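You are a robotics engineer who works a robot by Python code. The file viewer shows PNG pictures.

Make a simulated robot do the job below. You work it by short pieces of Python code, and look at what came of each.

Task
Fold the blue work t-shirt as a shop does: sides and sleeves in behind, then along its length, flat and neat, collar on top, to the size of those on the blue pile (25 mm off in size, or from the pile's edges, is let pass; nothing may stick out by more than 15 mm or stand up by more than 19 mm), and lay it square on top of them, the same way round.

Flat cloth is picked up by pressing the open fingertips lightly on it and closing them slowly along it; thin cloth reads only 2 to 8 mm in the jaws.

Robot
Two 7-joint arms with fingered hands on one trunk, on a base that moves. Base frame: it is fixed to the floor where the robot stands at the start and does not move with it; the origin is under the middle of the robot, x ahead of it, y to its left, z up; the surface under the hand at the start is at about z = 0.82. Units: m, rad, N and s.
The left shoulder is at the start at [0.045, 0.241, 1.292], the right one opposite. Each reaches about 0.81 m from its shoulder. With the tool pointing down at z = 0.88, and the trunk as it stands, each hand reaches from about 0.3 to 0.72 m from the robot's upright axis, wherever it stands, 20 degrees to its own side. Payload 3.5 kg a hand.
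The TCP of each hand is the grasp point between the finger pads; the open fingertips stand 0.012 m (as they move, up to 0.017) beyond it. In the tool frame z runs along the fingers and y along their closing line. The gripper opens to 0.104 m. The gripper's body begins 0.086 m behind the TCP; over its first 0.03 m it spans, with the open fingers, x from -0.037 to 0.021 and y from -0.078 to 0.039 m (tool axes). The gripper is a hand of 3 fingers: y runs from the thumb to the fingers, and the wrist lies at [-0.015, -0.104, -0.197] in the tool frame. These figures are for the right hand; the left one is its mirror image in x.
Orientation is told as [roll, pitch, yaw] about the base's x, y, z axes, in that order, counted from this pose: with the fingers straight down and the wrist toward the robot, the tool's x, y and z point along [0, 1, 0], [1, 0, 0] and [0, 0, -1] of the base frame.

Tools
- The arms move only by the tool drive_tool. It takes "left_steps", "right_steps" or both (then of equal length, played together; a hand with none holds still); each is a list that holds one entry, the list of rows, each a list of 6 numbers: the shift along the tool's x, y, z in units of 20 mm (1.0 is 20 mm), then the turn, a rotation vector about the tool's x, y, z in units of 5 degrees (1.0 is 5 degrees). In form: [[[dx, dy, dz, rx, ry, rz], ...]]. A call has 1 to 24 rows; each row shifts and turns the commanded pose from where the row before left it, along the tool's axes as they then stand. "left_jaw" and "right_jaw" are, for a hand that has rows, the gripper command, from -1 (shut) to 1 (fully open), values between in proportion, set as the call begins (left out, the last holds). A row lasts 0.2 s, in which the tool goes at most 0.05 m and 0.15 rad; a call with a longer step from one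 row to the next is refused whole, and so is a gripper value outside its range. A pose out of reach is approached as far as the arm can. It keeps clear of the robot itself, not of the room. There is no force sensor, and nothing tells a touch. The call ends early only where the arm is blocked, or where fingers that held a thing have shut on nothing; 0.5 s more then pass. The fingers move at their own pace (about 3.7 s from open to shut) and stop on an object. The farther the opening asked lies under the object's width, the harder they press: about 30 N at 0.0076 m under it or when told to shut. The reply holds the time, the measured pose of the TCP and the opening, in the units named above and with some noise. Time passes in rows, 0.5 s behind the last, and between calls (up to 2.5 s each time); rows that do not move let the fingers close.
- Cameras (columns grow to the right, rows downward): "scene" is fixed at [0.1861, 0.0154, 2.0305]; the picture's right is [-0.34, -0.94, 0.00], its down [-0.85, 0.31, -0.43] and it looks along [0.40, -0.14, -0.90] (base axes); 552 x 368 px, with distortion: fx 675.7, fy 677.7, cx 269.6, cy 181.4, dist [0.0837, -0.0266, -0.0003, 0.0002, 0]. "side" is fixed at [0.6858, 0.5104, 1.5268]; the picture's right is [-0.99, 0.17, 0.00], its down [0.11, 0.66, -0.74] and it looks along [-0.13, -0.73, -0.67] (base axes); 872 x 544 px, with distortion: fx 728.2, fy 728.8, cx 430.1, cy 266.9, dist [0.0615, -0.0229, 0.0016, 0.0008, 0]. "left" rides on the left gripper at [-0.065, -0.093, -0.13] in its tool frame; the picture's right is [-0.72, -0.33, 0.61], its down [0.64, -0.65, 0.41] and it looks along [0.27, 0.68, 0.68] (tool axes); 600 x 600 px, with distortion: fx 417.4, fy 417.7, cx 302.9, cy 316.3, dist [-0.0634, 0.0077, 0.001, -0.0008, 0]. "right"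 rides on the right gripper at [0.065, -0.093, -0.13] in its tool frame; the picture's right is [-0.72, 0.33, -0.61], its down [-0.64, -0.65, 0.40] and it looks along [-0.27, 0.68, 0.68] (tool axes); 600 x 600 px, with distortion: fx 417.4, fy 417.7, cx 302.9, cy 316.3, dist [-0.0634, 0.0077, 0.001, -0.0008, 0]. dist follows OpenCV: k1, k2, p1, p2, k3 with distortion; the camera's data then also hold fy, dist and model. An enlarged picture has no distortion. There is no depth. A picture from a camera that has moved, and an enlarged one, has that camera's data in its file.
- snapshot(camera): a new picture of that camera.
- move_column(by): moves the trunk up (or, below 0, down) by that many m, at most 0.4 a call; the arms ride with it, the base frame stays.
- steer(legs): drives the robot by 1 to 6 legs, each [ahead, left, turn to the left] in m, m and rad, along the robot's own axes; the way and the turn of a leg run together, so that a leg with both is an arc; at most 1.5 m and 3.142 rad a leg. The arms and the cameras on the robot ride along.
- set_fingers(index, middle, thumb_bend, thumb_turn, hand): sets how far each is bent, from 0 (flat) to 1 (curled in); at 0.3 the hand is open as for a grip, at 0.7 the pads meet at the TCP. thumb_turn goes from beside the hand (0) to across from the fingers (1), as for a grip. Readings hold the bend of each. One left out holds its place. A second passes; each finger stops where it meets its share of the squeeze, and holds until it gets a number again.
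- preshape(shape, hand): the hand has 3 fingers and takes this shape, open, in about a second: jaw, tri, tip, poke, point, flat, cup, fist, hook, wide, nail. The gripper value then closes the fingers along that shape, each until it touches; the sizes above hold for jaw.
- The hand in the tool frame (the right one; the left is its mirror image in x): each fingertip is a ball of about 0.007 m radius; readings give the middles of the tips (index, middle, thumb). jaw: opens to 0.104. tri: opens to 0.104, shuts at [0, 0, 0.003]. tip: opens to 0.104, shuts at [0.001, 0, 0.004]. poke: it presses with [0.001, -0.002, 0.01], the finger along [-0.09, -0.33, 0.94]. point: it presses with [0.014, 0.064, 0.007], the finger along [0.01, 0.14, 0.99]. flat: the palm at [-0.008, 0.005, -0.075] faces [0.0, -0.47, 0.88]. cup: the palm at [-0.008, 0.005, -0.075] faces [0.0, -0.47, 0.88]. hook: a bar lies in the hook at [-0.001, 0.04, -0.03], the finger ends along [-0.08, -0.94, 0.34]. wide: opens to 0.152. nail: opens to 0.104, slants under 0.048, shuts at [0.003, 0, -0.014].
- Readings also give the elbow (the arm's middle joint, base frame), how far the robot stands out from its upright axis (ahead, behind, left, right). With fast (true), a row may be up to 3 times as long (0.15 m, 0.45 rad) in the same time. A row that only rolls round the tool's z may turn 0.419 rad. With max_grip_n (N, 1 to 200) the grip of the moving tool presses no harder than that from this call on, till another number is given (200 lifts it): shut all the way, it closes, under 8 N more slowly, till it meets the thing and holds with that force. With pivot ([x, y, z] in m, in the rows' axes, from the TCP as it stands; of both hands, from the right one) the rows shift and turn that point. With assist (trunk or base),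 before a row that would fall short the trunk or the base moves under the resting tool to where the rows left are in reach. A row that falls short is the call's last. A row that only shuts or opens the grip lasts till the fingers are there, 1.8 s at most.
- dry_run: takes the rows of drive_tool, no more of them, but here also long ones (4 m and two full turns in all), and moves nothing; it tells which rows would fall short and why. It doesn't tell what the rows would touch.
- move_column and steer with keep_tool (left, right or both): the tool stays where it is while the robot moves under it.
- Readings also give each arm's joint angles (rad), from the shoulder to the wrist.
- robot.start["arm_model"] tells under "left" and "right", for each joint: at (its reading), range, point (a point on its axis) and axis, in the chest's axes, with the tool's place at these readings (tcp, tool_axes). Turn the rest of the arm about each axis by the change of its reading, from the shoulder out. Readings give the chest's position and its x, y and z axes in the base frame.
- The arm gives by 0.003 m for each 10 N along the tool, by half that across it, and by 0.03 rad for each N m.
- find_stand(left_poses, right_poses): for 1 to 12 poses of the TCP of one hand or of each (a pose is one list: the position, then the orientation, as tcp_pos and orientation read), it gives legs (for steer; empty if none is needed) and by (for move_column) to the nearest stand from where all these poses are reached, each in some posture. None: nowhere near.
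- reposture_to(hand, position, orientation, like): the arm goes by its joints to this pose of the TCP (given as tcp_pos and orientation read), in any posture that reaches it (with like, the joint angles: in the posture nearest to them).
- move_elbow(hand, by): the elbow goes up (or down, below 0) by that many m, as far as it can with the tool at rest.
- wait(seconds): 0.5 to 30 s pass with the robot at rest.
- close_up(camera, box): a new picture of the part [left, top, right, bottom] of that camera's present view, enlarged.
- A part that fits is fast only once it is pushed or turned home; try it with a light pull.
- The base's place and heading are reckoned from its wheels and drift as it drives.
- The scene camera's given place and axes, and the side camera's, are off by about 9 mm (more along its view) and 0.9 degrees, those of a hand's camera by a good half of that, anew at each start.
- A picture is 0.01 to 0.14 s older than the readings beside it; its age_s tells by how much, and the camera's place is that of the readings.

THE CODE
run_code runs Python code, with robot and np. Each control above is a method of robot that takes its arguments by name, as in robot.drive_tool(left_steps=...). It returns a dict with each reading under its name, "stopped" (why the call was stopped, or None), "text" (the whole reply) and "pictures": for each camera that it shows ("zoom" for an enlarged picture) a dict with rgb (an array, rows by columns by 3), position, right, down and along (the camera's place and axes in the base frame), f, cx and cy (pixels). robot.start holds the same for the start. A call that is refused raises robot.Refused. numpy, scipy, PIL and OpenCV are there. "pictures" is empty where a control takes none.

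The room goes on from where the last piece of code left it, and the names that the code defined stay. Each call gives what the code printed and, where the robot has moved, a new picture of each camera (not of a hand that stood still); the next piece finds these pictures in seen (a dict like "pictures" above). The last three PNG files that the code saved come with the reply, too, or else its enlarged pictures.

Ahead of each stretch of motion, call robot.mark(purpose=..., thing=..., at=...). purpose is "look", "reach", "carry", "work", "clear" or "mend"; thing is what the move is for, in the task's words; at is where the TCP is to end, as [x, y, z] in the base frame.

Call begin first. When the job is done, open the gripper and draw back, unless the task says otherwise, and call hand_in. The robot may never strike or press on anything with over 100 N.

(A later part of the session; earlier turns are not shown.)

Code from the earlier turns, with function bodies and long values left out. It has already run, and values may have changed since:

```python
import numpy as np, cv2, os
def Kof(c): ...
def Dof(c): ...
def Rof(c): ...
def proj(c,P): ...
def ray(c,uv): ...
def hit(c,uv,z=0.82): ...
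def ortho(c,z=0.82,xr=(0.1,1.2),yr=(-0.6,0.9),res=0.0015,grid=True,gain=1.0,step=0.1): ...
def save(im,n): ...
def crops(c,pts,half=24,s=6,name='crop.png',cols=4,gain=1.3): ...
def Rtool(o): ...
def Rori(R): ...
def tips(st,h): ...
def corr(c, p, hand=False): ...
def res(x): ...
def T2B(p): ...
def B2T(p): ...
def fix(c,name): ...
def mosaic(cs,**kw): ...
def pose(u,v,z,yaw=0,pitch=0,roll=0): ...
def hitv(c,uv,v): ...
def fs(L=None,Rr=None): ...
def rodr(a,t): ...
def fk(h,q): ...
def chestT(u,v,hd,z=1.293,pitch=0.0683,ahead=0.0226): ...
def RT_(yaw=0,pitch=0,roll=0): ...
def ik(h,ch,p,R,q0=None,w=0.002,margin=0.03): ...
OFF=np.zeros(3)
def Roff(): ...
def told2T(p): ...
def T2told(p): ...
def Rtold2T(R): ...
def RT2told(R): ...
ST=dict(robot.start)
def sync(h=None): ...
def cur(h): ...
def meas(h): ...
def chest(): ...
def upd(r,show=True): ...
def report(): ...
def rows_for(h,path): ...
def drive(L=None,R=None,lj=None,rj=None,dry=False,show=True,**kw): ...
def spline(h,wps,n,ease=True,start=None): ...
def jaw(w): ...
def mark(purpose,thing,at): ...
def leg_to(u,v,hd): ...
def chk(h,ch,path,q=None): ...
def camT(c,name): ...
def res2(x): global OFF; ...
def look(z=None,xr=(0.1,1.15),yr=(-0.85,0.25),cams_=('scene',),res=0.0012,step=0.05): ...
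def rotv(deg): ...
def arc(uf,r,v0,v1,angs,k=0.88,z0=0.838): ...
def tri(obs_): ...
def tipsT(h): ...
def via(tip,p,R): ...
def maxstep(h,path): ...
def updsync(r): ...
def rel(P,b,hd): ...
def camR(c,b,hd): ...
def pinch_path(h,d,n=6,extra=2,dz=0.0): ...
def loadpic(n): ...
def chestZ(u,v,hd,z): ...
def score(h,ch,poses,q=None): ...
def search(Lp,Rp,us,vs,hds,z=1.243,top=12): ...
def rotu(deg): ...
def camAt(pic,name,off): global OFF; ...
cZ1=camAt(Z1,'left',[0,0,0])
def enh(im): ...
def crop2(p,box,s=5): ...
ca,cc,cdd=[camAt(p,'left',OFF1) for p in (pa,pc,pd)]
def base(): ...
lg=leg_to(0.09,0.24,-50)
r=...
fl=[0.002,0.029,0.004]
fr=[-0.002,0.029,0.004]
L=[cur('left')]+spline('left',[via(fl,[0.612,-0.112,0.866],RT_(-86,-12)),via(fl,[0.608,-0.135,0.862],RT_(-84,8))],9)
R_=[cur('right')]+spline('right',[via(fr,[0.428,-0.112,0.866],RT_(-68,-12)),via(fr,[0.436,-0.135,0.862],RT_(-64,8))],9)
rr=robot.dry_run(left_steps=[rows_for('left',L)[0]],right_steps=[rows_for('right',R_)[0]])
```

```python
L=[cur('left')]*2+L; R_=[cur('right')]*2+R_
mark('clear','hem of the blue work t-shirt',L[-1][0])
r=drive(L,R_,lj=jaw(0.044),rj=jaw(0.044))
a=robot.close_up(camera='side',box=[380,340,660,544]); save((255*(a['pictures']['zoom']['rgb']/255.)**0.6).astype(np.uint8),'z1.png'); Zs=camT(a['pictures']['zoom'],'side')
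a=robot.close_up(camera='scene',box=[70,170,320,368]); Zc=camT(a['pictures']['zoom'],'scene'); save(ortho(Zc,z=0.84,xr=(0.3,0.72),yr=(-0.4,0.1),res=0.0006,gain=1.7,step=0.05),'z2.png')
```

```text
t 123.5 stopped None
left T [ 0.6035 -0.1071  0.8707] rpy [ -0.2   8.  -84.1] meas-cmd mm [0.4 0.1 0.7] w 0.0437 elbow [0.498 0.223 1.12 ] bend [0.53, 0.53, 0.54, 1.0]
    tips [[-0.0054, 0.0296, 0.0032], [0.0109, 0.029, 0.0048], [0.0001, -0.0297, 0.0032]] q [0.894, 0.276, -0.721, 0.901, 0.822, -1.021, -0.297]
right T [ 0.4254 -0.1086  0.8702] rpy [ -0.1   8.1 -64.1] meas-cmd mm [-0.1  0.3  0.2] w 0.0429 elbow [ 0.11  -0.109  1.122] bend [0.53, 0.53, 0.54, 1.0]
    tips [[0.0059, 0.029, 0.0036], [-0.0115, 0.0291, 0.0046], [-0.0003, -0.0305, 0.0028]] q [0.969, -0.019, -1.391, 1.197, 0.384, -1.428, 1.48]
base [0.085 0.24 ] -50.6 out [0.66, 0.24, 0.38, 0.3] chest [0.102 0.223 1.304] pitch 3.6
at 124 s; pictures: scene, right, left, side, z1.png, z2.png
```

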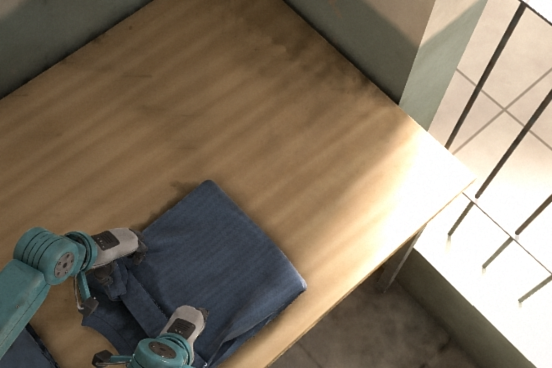

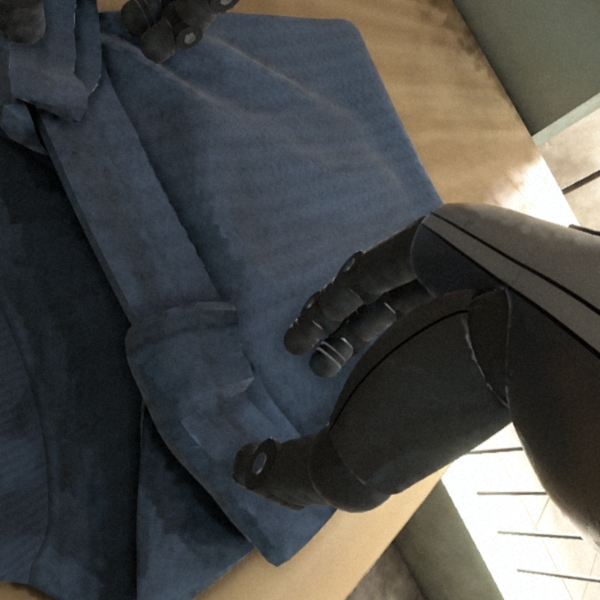

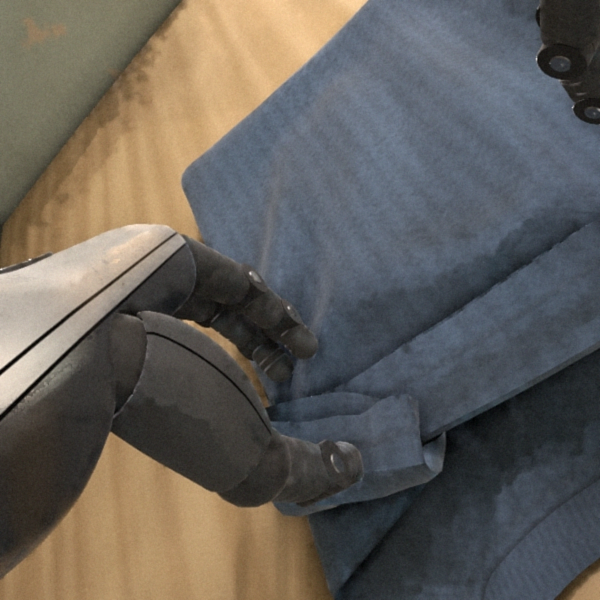

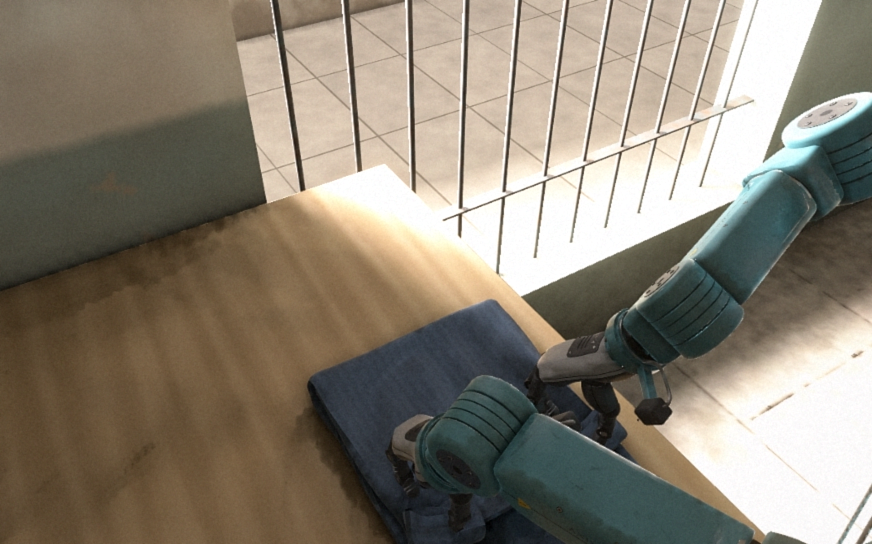

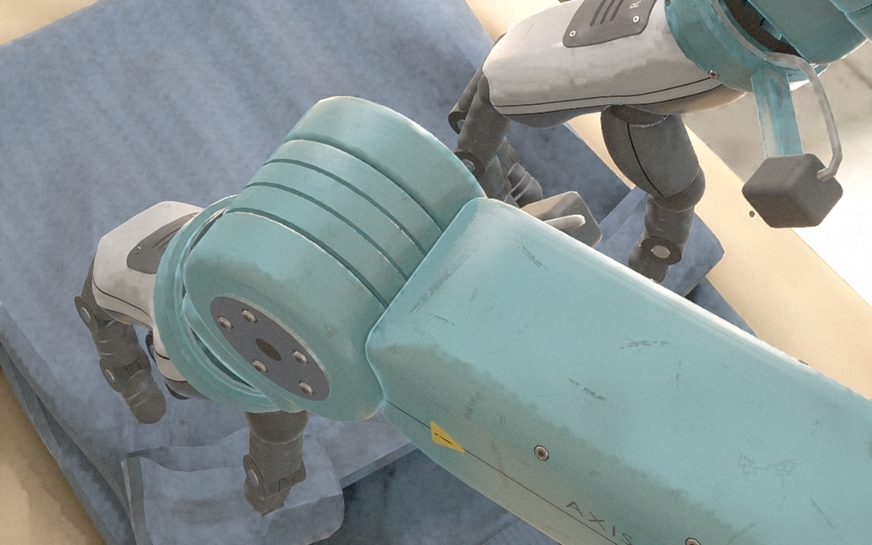

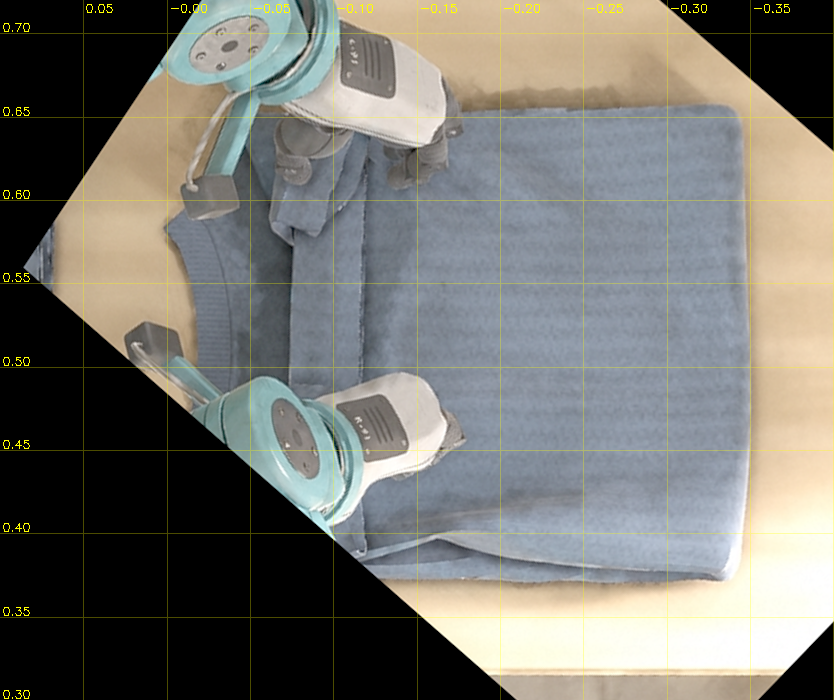

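```python
cl,cr=camT(seen['left'],'left'),camT(seen['right'],'right')
def plane_sweep(c1,c2,xr,yr,zs,res=0.001,win=21):
    best=None;bz=None
    for z in zs:
        A,B=[cv2.cvtColor(ortho(c,z=z,xr=xr,yr=yr,res=res,grid=False),cv2.COLOR_RGB2GRAY).astype(np.float32) for c in (c1,c2)]
        ok=cv2.erode(((A>2)&(B>2)).astype(np.uint8),np.ones((win,win)))>0
        A=cv2.GaussianBlur(A,(0,0),1.0)-cv2.GaussianBlur(A,(0,0),5);B=cv2.GaussianBlur(B,(0,0),1.0)-cv2.GaussianBlur(B,(0,0),5)
        f=lambda I:cv2.blur(I,(win,win))
        n=f(A*B)/np.sqrt(f(A*A)*f(B*B)+1e-6); n[~ok]=-1
        if best is None: best=n;bz=np.full(n.shape,z)
        else: m=n>best;best[m]=n[m];bz[m]=z
    return bz,best
xr=(0.36,0.68);yr=(-0.36,0.02)
bz,bs=plane_sweep(cl,cr,xr,yr,np.arange(0.82,0.875,0.001),win=31)
def show_h(bz,bs,xr,yr,name,lo=0.82,hi=0.87,thr=0.45,res=0.001,step=30):
    im=cv2.applyColorMap(np.clip((bz-lo)/(hi-lo)*255,0,255).astype(np.uint8),cv2.COLORMAP_TURBO)[:,:,::-1].copy(); im[bs<thr]=60
    im=cv2.resize(im,None,fx=2,fy=2,interpolation=cv2.INTER_NEAREST)
    for i in range(10,bz.shape[0],step):
        cv2.putText(im,'%.2f'%(xr[1]-i*res),(0,2*i),0,0.35,(255,255,255),1)
        for j in range(20,bz.shape[1],step):
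            if i==10: cv2.putText(im,'%.2f'%(yr[1]-j*res),(2*j-10,9),0,0.35,(255,255,255),1)
            if bs[i,j]>thr: cv2.putText(im,'%d'%round((bz[i,j]-0.821)*1000),(2*j-6,2*i+4),0,0.45,(0,0,0),1)
    if name: save(im,name)
    return im
show_h(bz,bs,xr,yr,'z1.png')
print(tri([(cl,(418,398)),(cr,(85,118))]))
```

```text
(array([ 0.5649, -0.0884,  0.8594]), [[-0.8, -3.2], [-3.3, -0.2]])
at 124 s; pictures: z1.png
```

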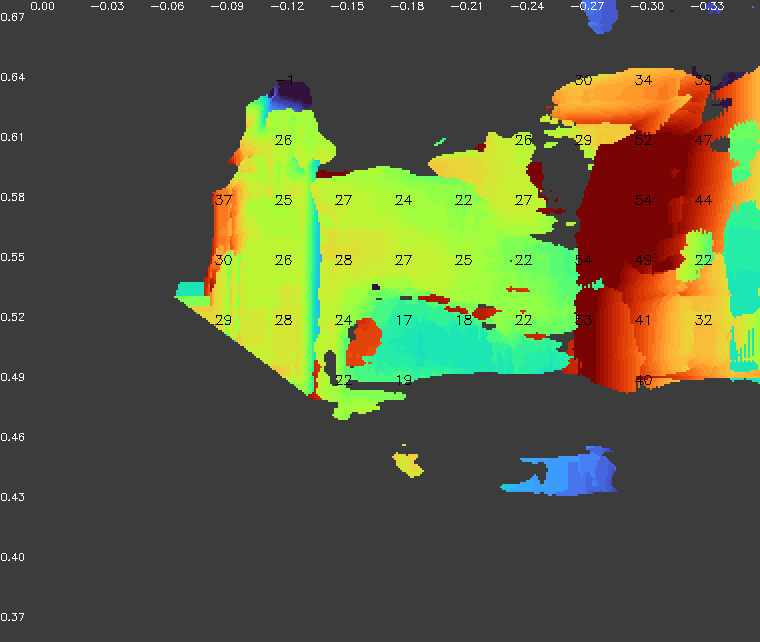

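```python
SL=RT_(-84,18); SR=RT_(-62,18)
def stroke(h,f,u,S,Send):
    A=spline(h,[via(f,[u,-0.136,0.8455],S)],4)
    B=spline(h,[via(f,[u,-0.105,0.8445],S),via(f,[u,-0.06,0.843],S),via(f,[u,-0.015,0.840],Send),via(f,[u,-0.002,0.875],Send)],16,start=A[-1])
    return A+B
L=stroke('left',fl,0.606,SL,RT_(-84,12)); R_=stroke('right',fr,0.438,SR,RT_(-58,12))
rr=robot.dry_run(left_steps=[rows_for('left',L)[0]],right_steps=[rows_for('right',R_)[0]]); print(rr['text'][:300],maxstep('left',L),maxstep('right',R_))
if rr['text'].startswith('every'):
    mark('work','smooth the hem of the blue work t-shirt flat',L[-1][0])
    r=drive(L,R_)
    a=robot.close_up(camera='scene',box=[70,170,320,368]); Zc=camT(a['pictures']['zoom'],'scene'); save(ortho(Zc,z=0.835,xr=(0.3,0.72),yr=(-0.4,0.1),res=0.0006,gain=1.7,step=0.05),'z2.png')
```

```text
every row is in reach
left fingertips at the last pose, as now bent (base frame): [[0.56, 0.222, 0.875], [0.575, 0.229, 0.875], [0.538, 0.275, 0.888]]
right fingertips at the last pose, as now bent (base frame): [[0.415, 0.169, 0.875], [0.405, 0.156, 0.875], [0.365, 0.198, 0.889]] (np.float64(0.0155), np.float64(0.055)) (np.float64(0.0154), np.float64(0.056))
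t 127.9 stopped None
left T [0.6013 0.0257 0.8851] rpy [ -0.1  12.  -84. ] meas-cmd mm [0.2 0.5 0.2] w 0.0437 elbow [0.53  0.355 1.104] bend [0.53, 0.53, 0.54, 1.0]
    tips [[-0.0054, 0.0296, 0.0032], [0.0109, 0.029, 0.0048], [0.0001, -0.0297, 0.0032]] q [0.623, 0.668, -0.674, 1.52, 0.888, -1.19, -0.12]
right T [0.4246 0.0222 0.8849] rpy [  0.   12.2 -57.9] meas-cmd mm [-0.5 -0.2 -0. ] w 0.0429 elbow [ 0.141 -0.078  1.13 ] bend [0.53, 0.53, 0.54, 1.0]
    tips [[0.0059, 0.029, 0.0036], [-0.0115, 0.0291, 0.0046], [-0.0003, -0.0305, 0.0028]] q [1.004, -0.166, -1.569, 1.321, 0.508, -1.555, 1.649]
base [0.085 0.24 ] -50.6 out [0.56, 0.24, 0.49, 0.3] chest [0.102 0.223 1.304] pitch 3.6
at 128 s; pictures: scene, right, left, side, z2.png
```

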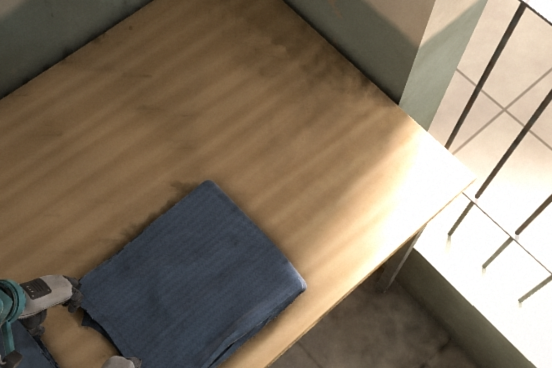

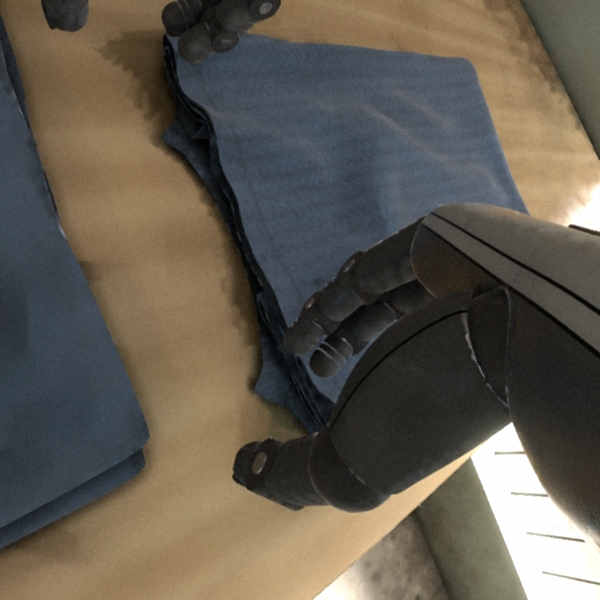

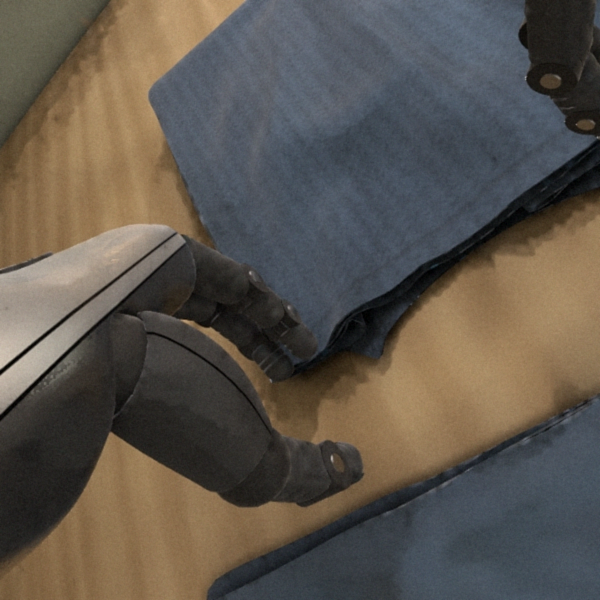

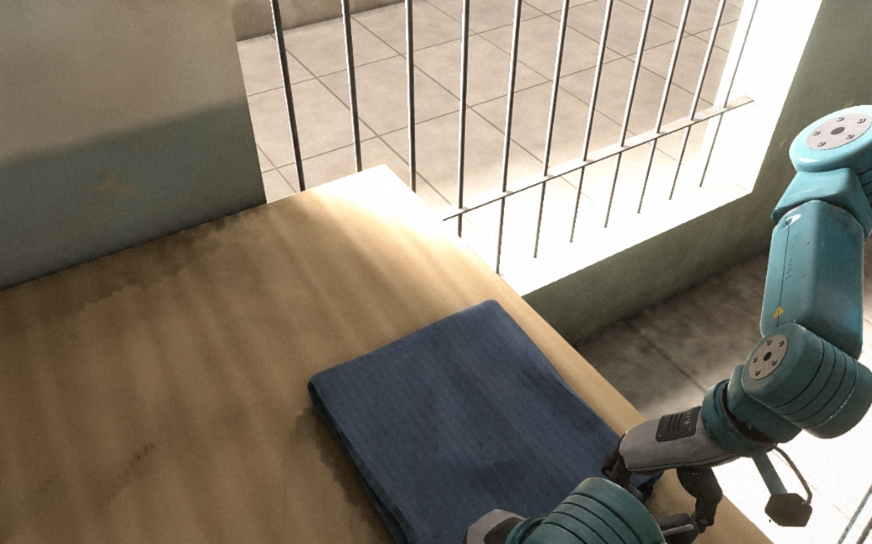

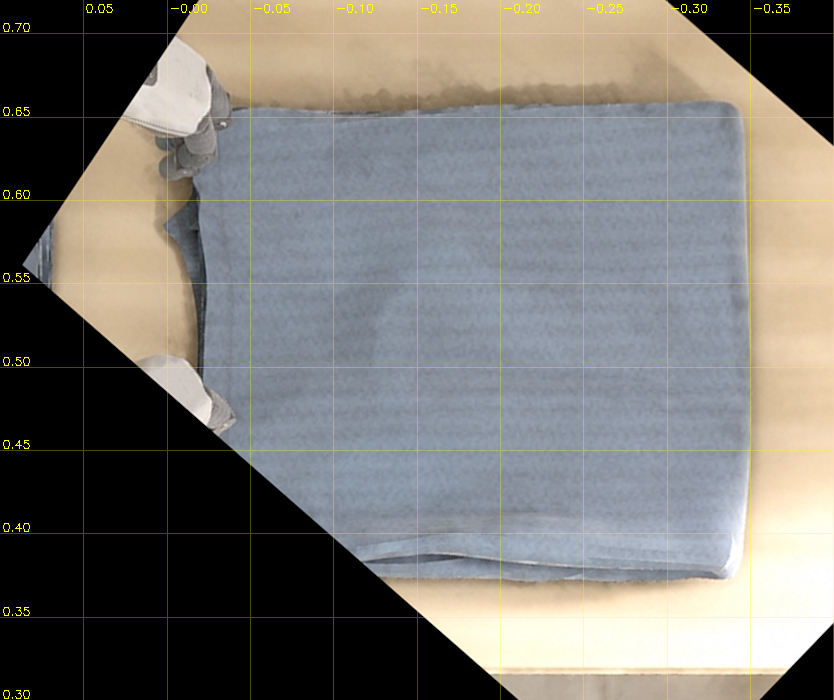

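```python
P5=dict(seen); OFF5=OFF.copy()
cl,cr,cs=camT(seen['left'],'left'),camT(seen['right'],'right'),camT(seen['scene'],'scene')
kw=dict(z=0.823,xr=(0.28,0.82),yr=(-0.40,0.2),res=0.001,gain=1.5,step=0.05)
row1=np.hstack([ortho(cl,**kw),ortho(cr,**kw)])
kw['z']=0.853
save(np.vstack([row1,np.hstack([ortho(cl,**kw),ortho(cr,**kw)])]),'z1.png')
print('collar tip far', hit(cl,(379,359),0.824),hit(cr,(162,140),0.824),hit(cs,(81.5,325),0.824))
print('collar tip near', hit(cr,(254,392),0.824))
print('pile near-right corner',tri([(cr,(150,440)),(cZ1,(523,540))]))
print('pile far-right corner',tri([(cl,(209,590)),(cc,(179.5,530))]))
```

```text
collar tip far [[0.5823839  0.00543991 0.824     ]] [[0.58054765 0.00373961 0.824     ]] [[0.58833855 0.00235824 0.824     ]]
collar tip near [[0.42799562 0.00687568 0.824     ]]
pile near-right corner (array([0.4335, 0.0707, 0.8593]), [[1.5, -9.8], [3.7, 9.9]])
pile far-right corner (array([0.7357, 0.0706, 0.8516]), [[-23.7, 5.6], [5.6, 12.8]])
at 128 s; pictures: z1.png
```

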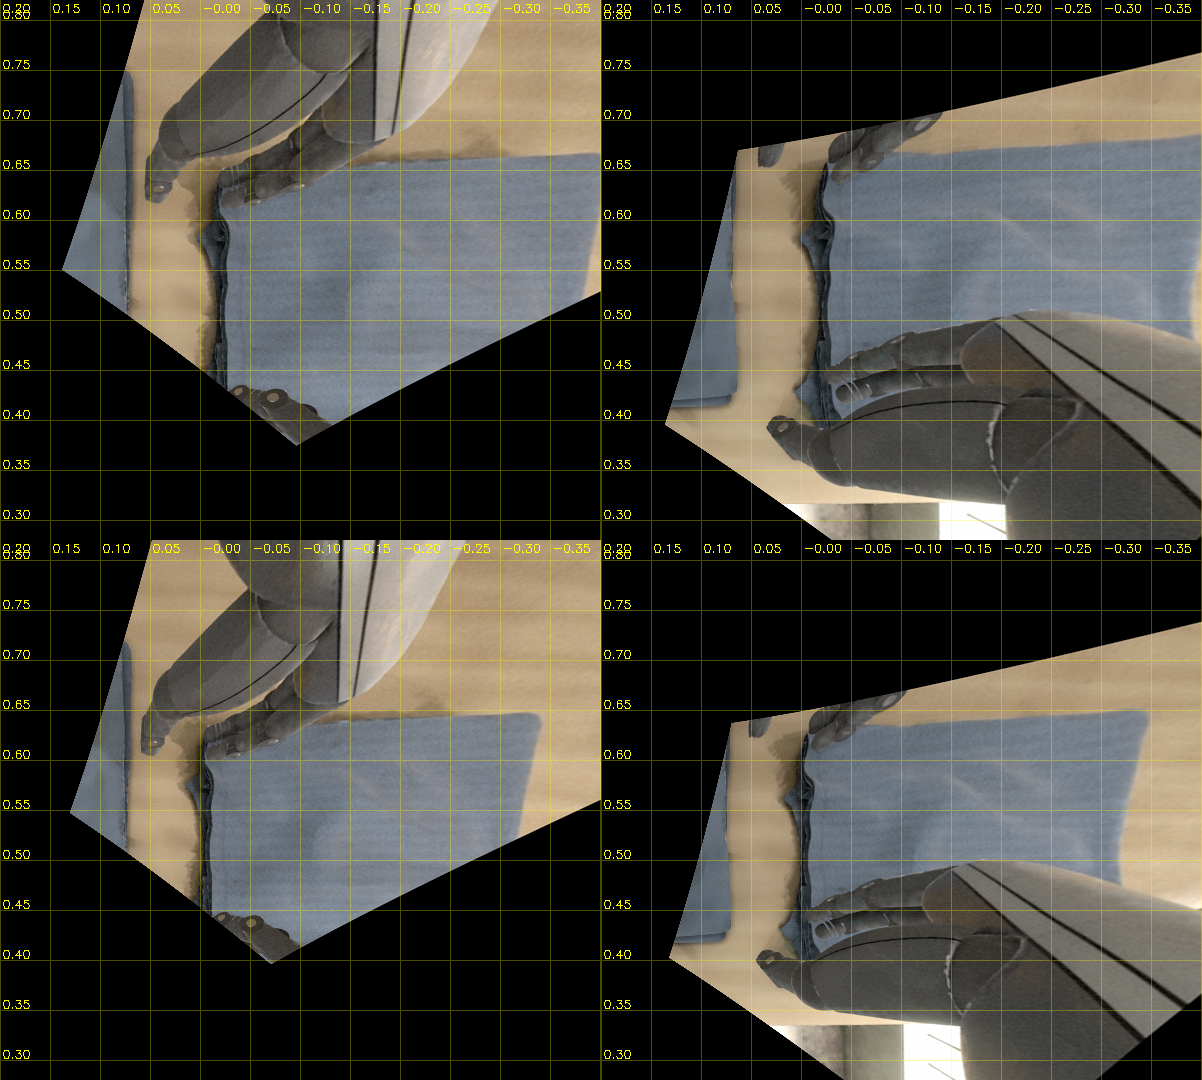

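```python
OFF[0]+=0.006; OFF[1]-=0.001
lg=leg_to(0.11,0.075,-57); print(lg)
mark('reach','folded end of the blue work t-shirt',[0.60,-0.2,0.885])
r=robot.steer(legs=[lg]); updsync(r)
```

```text
[0.1433857514330541, -0.08158806415330634, -0.11246590819446411]
t 129.7 stopped None
left T [ 0.6018 -0.1928  0.8849] rpy [ -0.1  12.  -90.3] meas-cmd mm [0. 0. 0.] w 0.0437 elbow [0.566 0.143 1.104] bend [0.53, 0.53, 0.54, 1.0]
    tips [[-0.0054, 0.0296, 0.0032], [0.0109, 0.029, 0.0048], [0.0001, -0.0297, 0.0032]] q [0.623, 0.668, -0.674, 1.518, 0.89, -1.19, -0.122]
right T [ 0.4257 -0.1769  0.8845] rpy [  0.   12.2 -64.2] meas-cmd mm [0. 0. 0.] w 0.0429 elbow [ 0.133 -0.245  1.13 ] bend [0.53, 0.53, 0.54, 1.0]
    tips [[0.0059, 0.029, 0.0036], [-0.0115, 0.0291, 0.0046], [-0.0003, -0.0305, 0.0028]] q [1.002, -0.168, -1.569, 1.321, 0.508, -1.555, 1.649]
base [0.114 0.078] -56.7 out [0.56, 0.24, 0.49, 0.3] chest [0.127 0.058 1.304] pitch 3.6
at 130 s; pictures: scene, right, left, side
```

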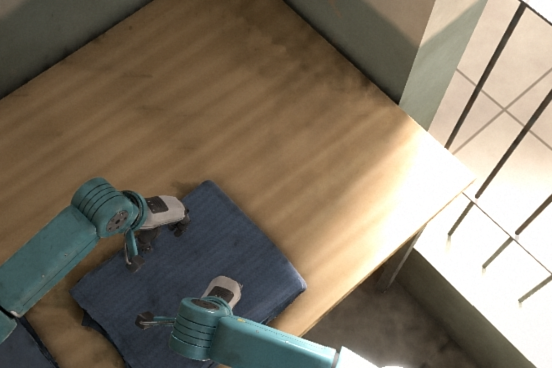

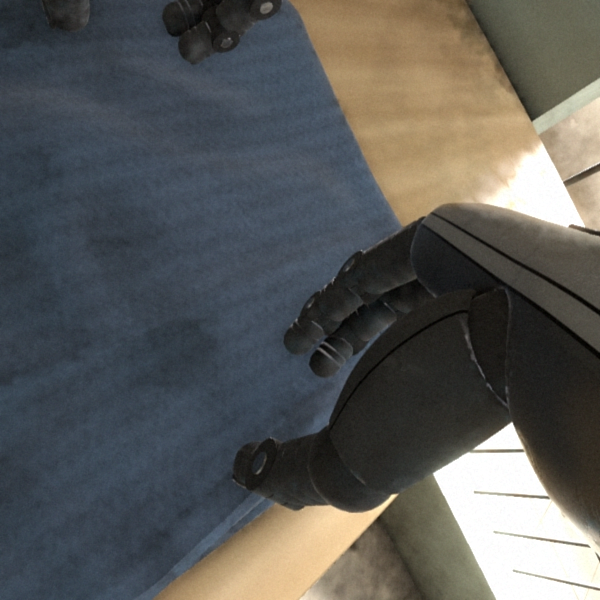

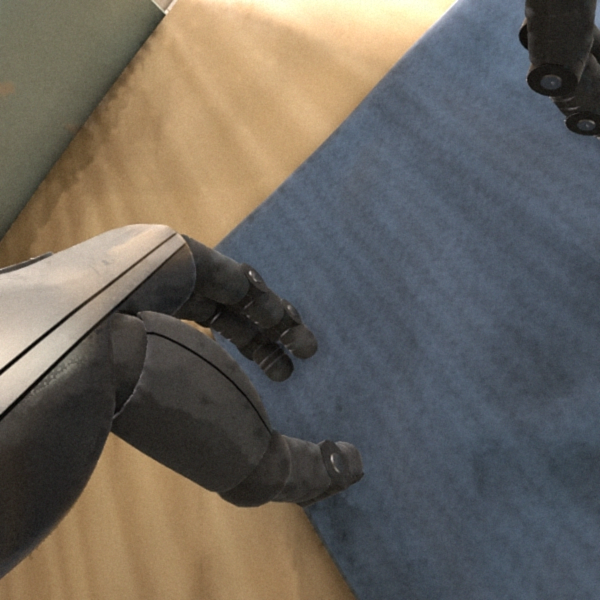

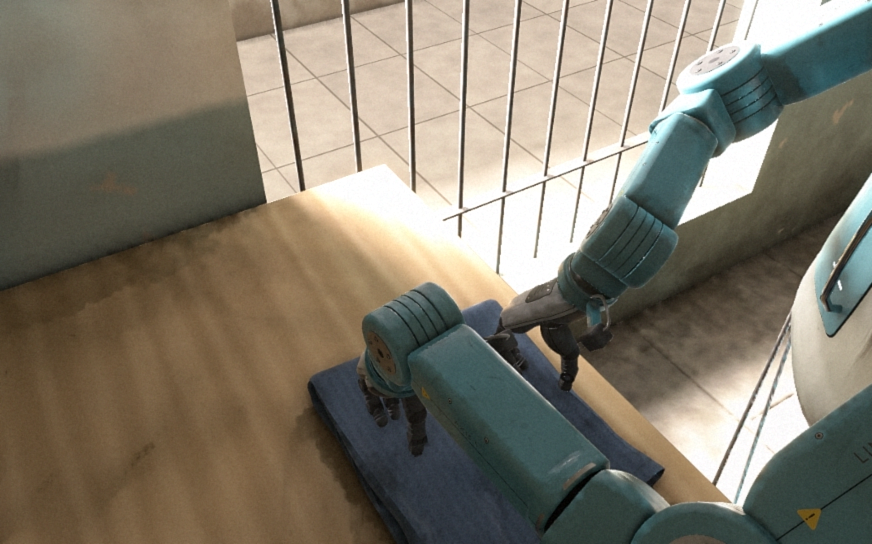

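```python
gL=np.array([0.616,-0.301]); gR=np.array([0.413,-0.301]); RL=RT_(-90); RR=RT_(-84)
L=spline('left',[([0.613,-0.28,0.882],RT_(-90,2)),([*gL,0.866],RL)],8)
R_=spline('right',[([0.415,-0.28,0.882],RT_(-81,2)),([*gR,0.866],RR)],8)
rr=robot.dry_run(left_steps=[rows_for('left',L+[([*gL,0.833],RL)])[0]],right_steps=[rows_for('right',R_+[([*gR,0.833],RR)])[0]]); print(rr['text'][:300],maxstep('left',L),maxstep('right',R_))
if rr['text'].startswith('every'):
    mark('reach','folded end of the blue work t-shirt',[*gL,0.866])
    r=drive(L,R_,lj=jaw(0.052),rj=jaw(0.052))
    kw=dict(z=0.836,res=0.0006,gain=1.7,step=0.05,yr=(-0.42,-0.2),xr=(0.33,0.70))
    os_=[ortho(camT(robot.snapshot(camera=c)['pictures'][c],c),**kw) for c in ('left','right','scene')]
    for o in os_:
        for h in ('left','right'):
            for t in tipsT(h): cv2.circle(o,(int((-0.2-t[1])/0.0006),int((0.70-t[0])/0.0006)),3,(255,0,0),-1)
    save(np.hstack(os_),'z1.png')
```

```text
every row is in reach
left fingertips at the last pose, as now bent (base frame): [[0.685, -0.08, 0.829], [0.701, -0.073, 0.829], [0.669, -0.023, 0.83]]
right fingertips at the last pose, as now bent (base frame): [[0.51, -0.148, 0.829], [0.495, -0.156, 0.829], [0.477, -0.098, 0.83]] (np.float64(0.0189), np.float64(0.038)) (np.float64(0.0216), np.float64(0.072))
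t 131.7 stopped None
left T [ 0.6166 -0.3008  0.8661] rpy [  0.1  -0.1 -90.1] meas-cmd mm [0.6 0.2 0.1] w 0.0503 elbow [0.537 0.065 1.102] bend [0.5, 0.5, 0.51, 1.0]
    tips [[-0.0058, 0.0329, 0.0038], [0.0107, 0.0325, 0.0041], [-0.0007, -0.0333, 0.003]] q [0.768, 0.415, -0.668, 1.063, 0.915, -0.894, -0.363]
right T [ 0.4131 -0.301   0.8663] rpy [  0.1  -0.1 -83.7] meas-cmd mm [ 0.1 -0.   0.3] w 0.0511 elbow [ 0.122 -0.26   1.131] bend [0.5, 0.5, 0.5, 1.0]
    tips [[0.0061, 0.0327, 0.0045], [-0.0116, 0.0326, 0.0035], [-0.0006, -0.0339, 0.0029]] q [1.016, -0.108, -1.571, 1.134, 0.347, -1.539, 1.845]
base [0.114 0.078] -56.7 out [0.66, 0.24, 0.42, 0.3] chest [0.127 0.058 1.304] pitch 3.6
at 132 s; pictures: scene, right, left, side, z1.png
```

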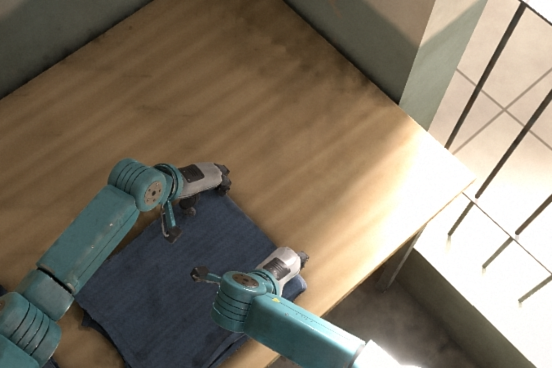

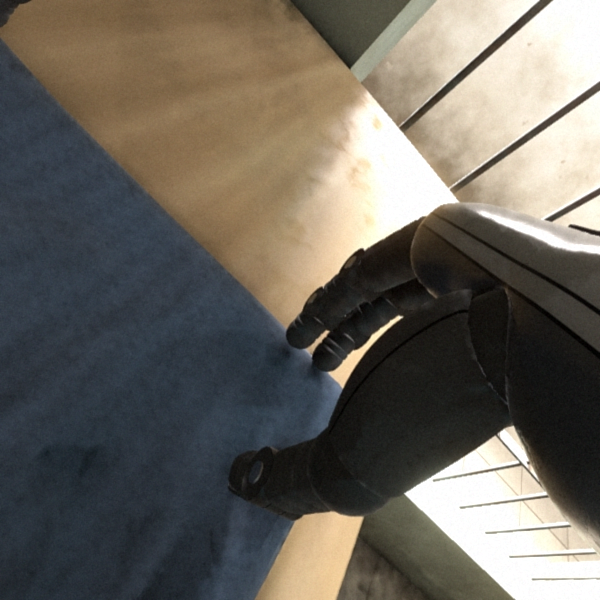

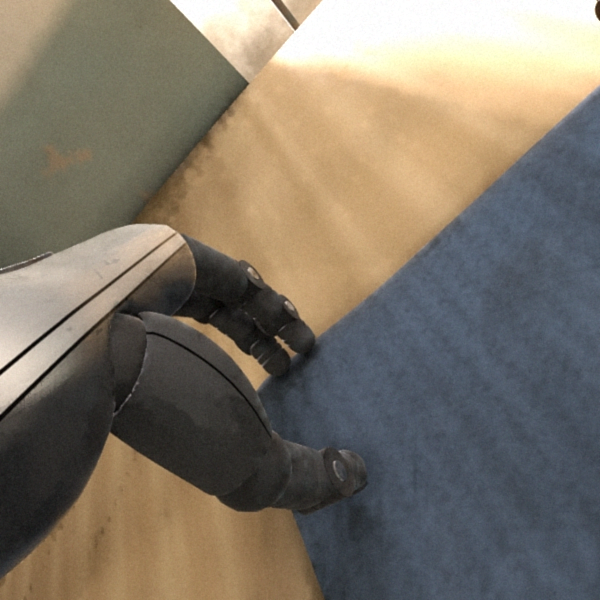

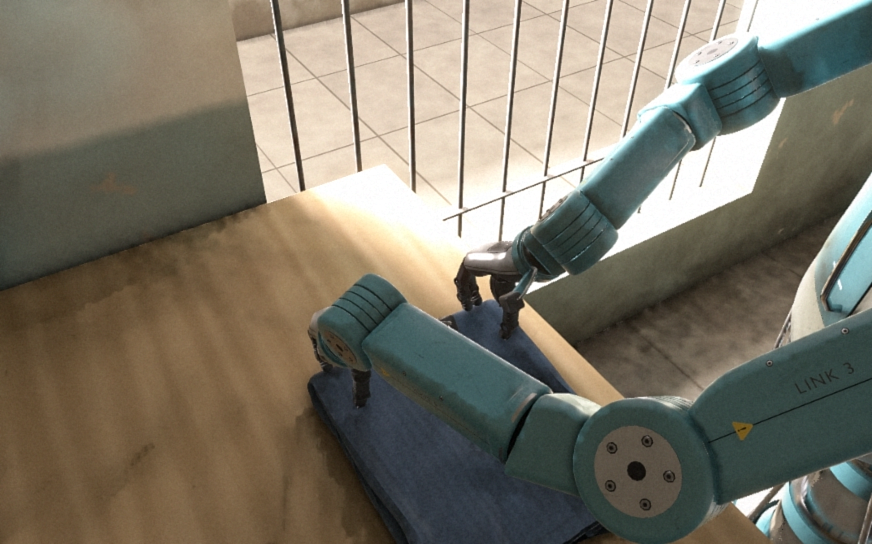

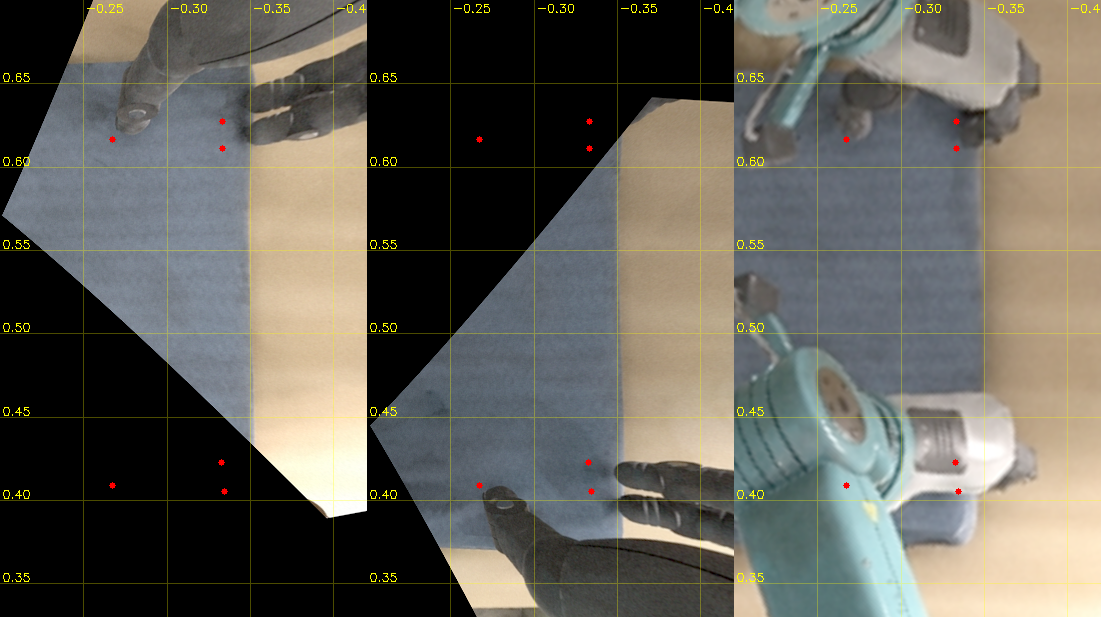

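```python
gL=np.array([0.616,-0.303]); gR=np.array([0.413,-0.303])
L=spline('left',[([*gL,0.8355],RL)],6); R_=spline('right',[([*gR,0.8355],RR)],6)
mark('reach','folded end of the blue work t-shirt',[*gL,0.8355])
r=drive(L,R_)
```

```text
t 133.7 stopped None
left T [ 0.6158 -0.3036  0.8395] rpy [  0.2  -0.3 -90.1] meas-cmd mm [-0.2 -0.6  4. ] w 0.0525 elbow [0.527 0.053 1.099] bend [0.5, 0.51, 0.5, 1.0]
    tips [[-0.0058, 0.0329, 0.0038], [0.0112, 0.0328, 0.0025], [0.0, -0.0344, 0.0033]] q [0.771, 0.365, -0.668, 0.932, 0.941, -0.817, -0.452]
right T [ 0.4142 -0.3023  0.839 ] rpy [  0.2  -0.3 -84. ] meas-cmd mm [1.2 0.7 3.5] w 0.0511 elbow [ 0.126 -0.245  1.122] bend [0.51, 0.51, 0.5, 1.0]
    tips [[0.0065, 0.0319, 0.0042], [-0.0109, 0.0324, 0.0035], [-0.0006, -0.0339, 0.0029]] q [0.974, -0.148, -1.585, 1.011, 0.312, -1.454, 1.848]
base [0.114 0.078] -56.7 out [0.66, 0.24, 0.4, 0.3] chest [0.126 0.059 1.304] pitch 3.5
at 134 s; pictures: scene, right, left, side
```

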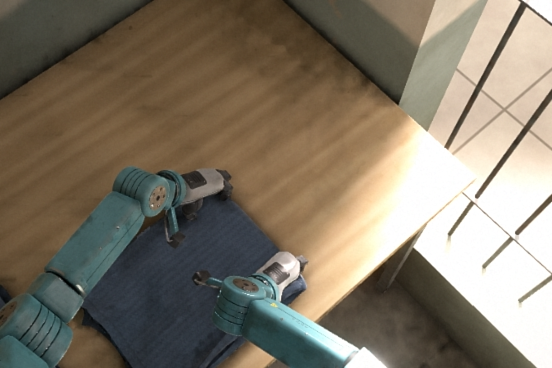

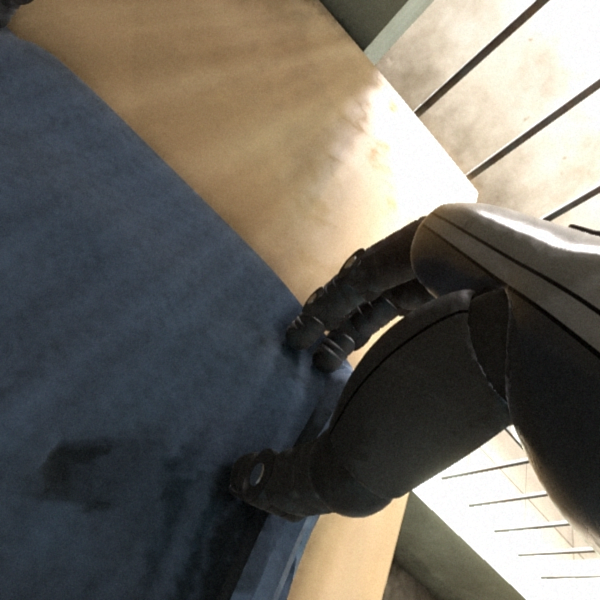

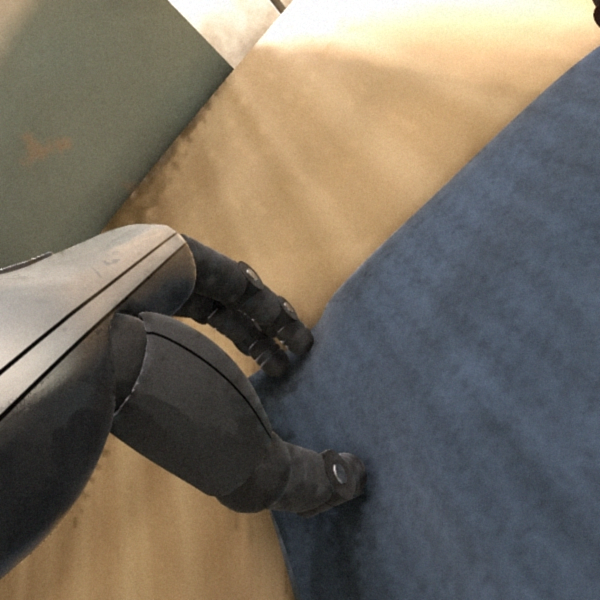

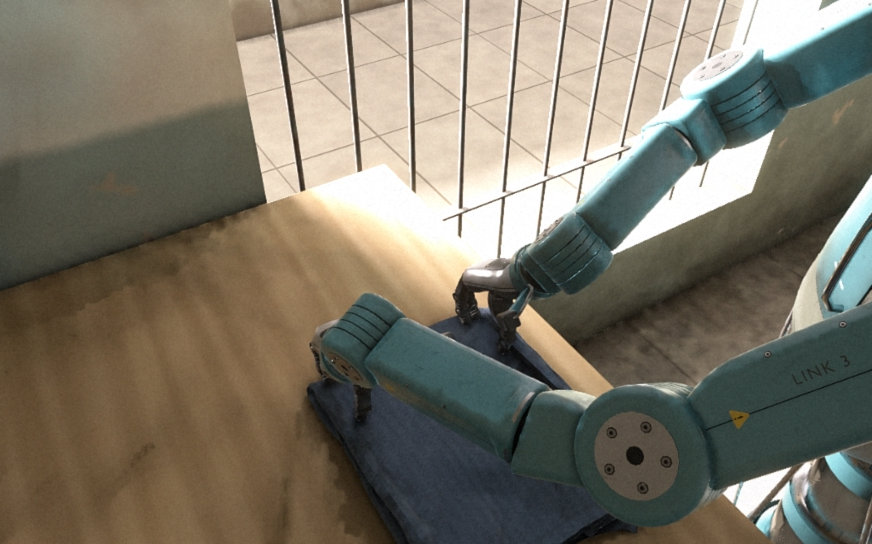

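```python
L=pinch_path('left',-0.022,n=8,extra=2,dz=0.001); R_=pinch_path('right',-0.022,n=8,extra=2,dz=0.001)
mark('reach','folded end of the blue work t-shirt',L[-1][0])
r=drive(L,R_,lj=-1,rj=-1)
pL,pR=cur('left')[0],cur('right')[0]
L=spline('left',[(pL+[0,0.0,0.07],rotu(-6)@RL)],6)
R_=spline('right',[(pR+[0,0.0,0.07],rotu(-6)@RR)],6)
mark('carry','folded blue work t-shirt',L[-1][0])
r=drive(L,R_)
a=robot.close_up(camera='side',box=[270,260,620,544]); save((255*(a['pictures']['zoom']['rgb']/255.)**0.6).astype(np.uint8),'z1.png')
```

```text
t 136.8 stopped None
left T [ 0.615  -0.2831  0.8402] rpy [  0.1  -0.5 -90.1] meas-cmd mm [-1.  -2.1  3.7] w 0.0118 elbow [0.533 0.08  1.091] bend [0.69, 0.68, 0.64, 1.0]
    tips [[-0.0071, 0.0101, 0.0025], [0.0098, 0.0108, 0.0028], [0.0006, -0.0135, 0.0023]] q [0.702, 0.433, -0.658, 1.068, 0.929, -0.834, -0.401]
right T [ 0.4118 -0.2826  0.8399] rpy [  0.3  -0.4 -84.2] meas-cmd mm [ 1.1 -1.5  3.4] w 0.0059 elbow [ 0.125 -0.24   1.117] bend [0.68, 0.68, 0.66, 1.0]
    tips [[0.0059, 0.0091, 0.0039], [-0.0096, 0.0105, 0.0039], [0.0005, -0.0115, 0.0023]] q [0.951, -0.154, -1.592, 1.065, 0.29, -1.51, 1.883]
base [0.114 0.078] -56.7 out [0.63, 0.24, 0.42, 0.3] chest [0.126 0.058 1.304] pitch 3.5
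t 138.8 stopped None
left T [ 0.6162 -0.2807  0.9067] rpy [  0.1  -5.9 -90.1] meas-cmd mm [0.2 0.3 0.2] w 0.0033 elbow [0.551 0.112 1.096] bend [0.67, 0.68, 0.66, 1.0]
    tips [[-0.0066, 0.0092, 0.0043], [0.0111, 0.0088, 0.0037], [0.0004, -0.0127, 0.0029]] q [0.66, 0.548, -0.597, 1.353, 0.93, -0.908, -0.284]
right T [ 0.4111 -0.2815  0.9068] rpy [ -0.6  -6.  -84.2] meas-cmd mm [ 0.4 -0.4  0.3] w 0.003 elbow [ 0.128 -0.26   1.137] bend [0.68, 0.69, 0.66, 1.0]
    tips [[0.0077, 0.008, 0.0055], [-0.0128, 0.0093, 0.0036], [0.0006, -0.0119, 0.0031]] q [1.044, -0.126, -1.592, 1.283, 0.29, -1.74, 1.902]
base [0.114 0.078] -56.7 out [0.62, 0.24, 0.46, 0.3] chest [0.127 0.058 1.303] pitch 3.6
at 139 s; pictures: scene, right, left, side, z1.png
```

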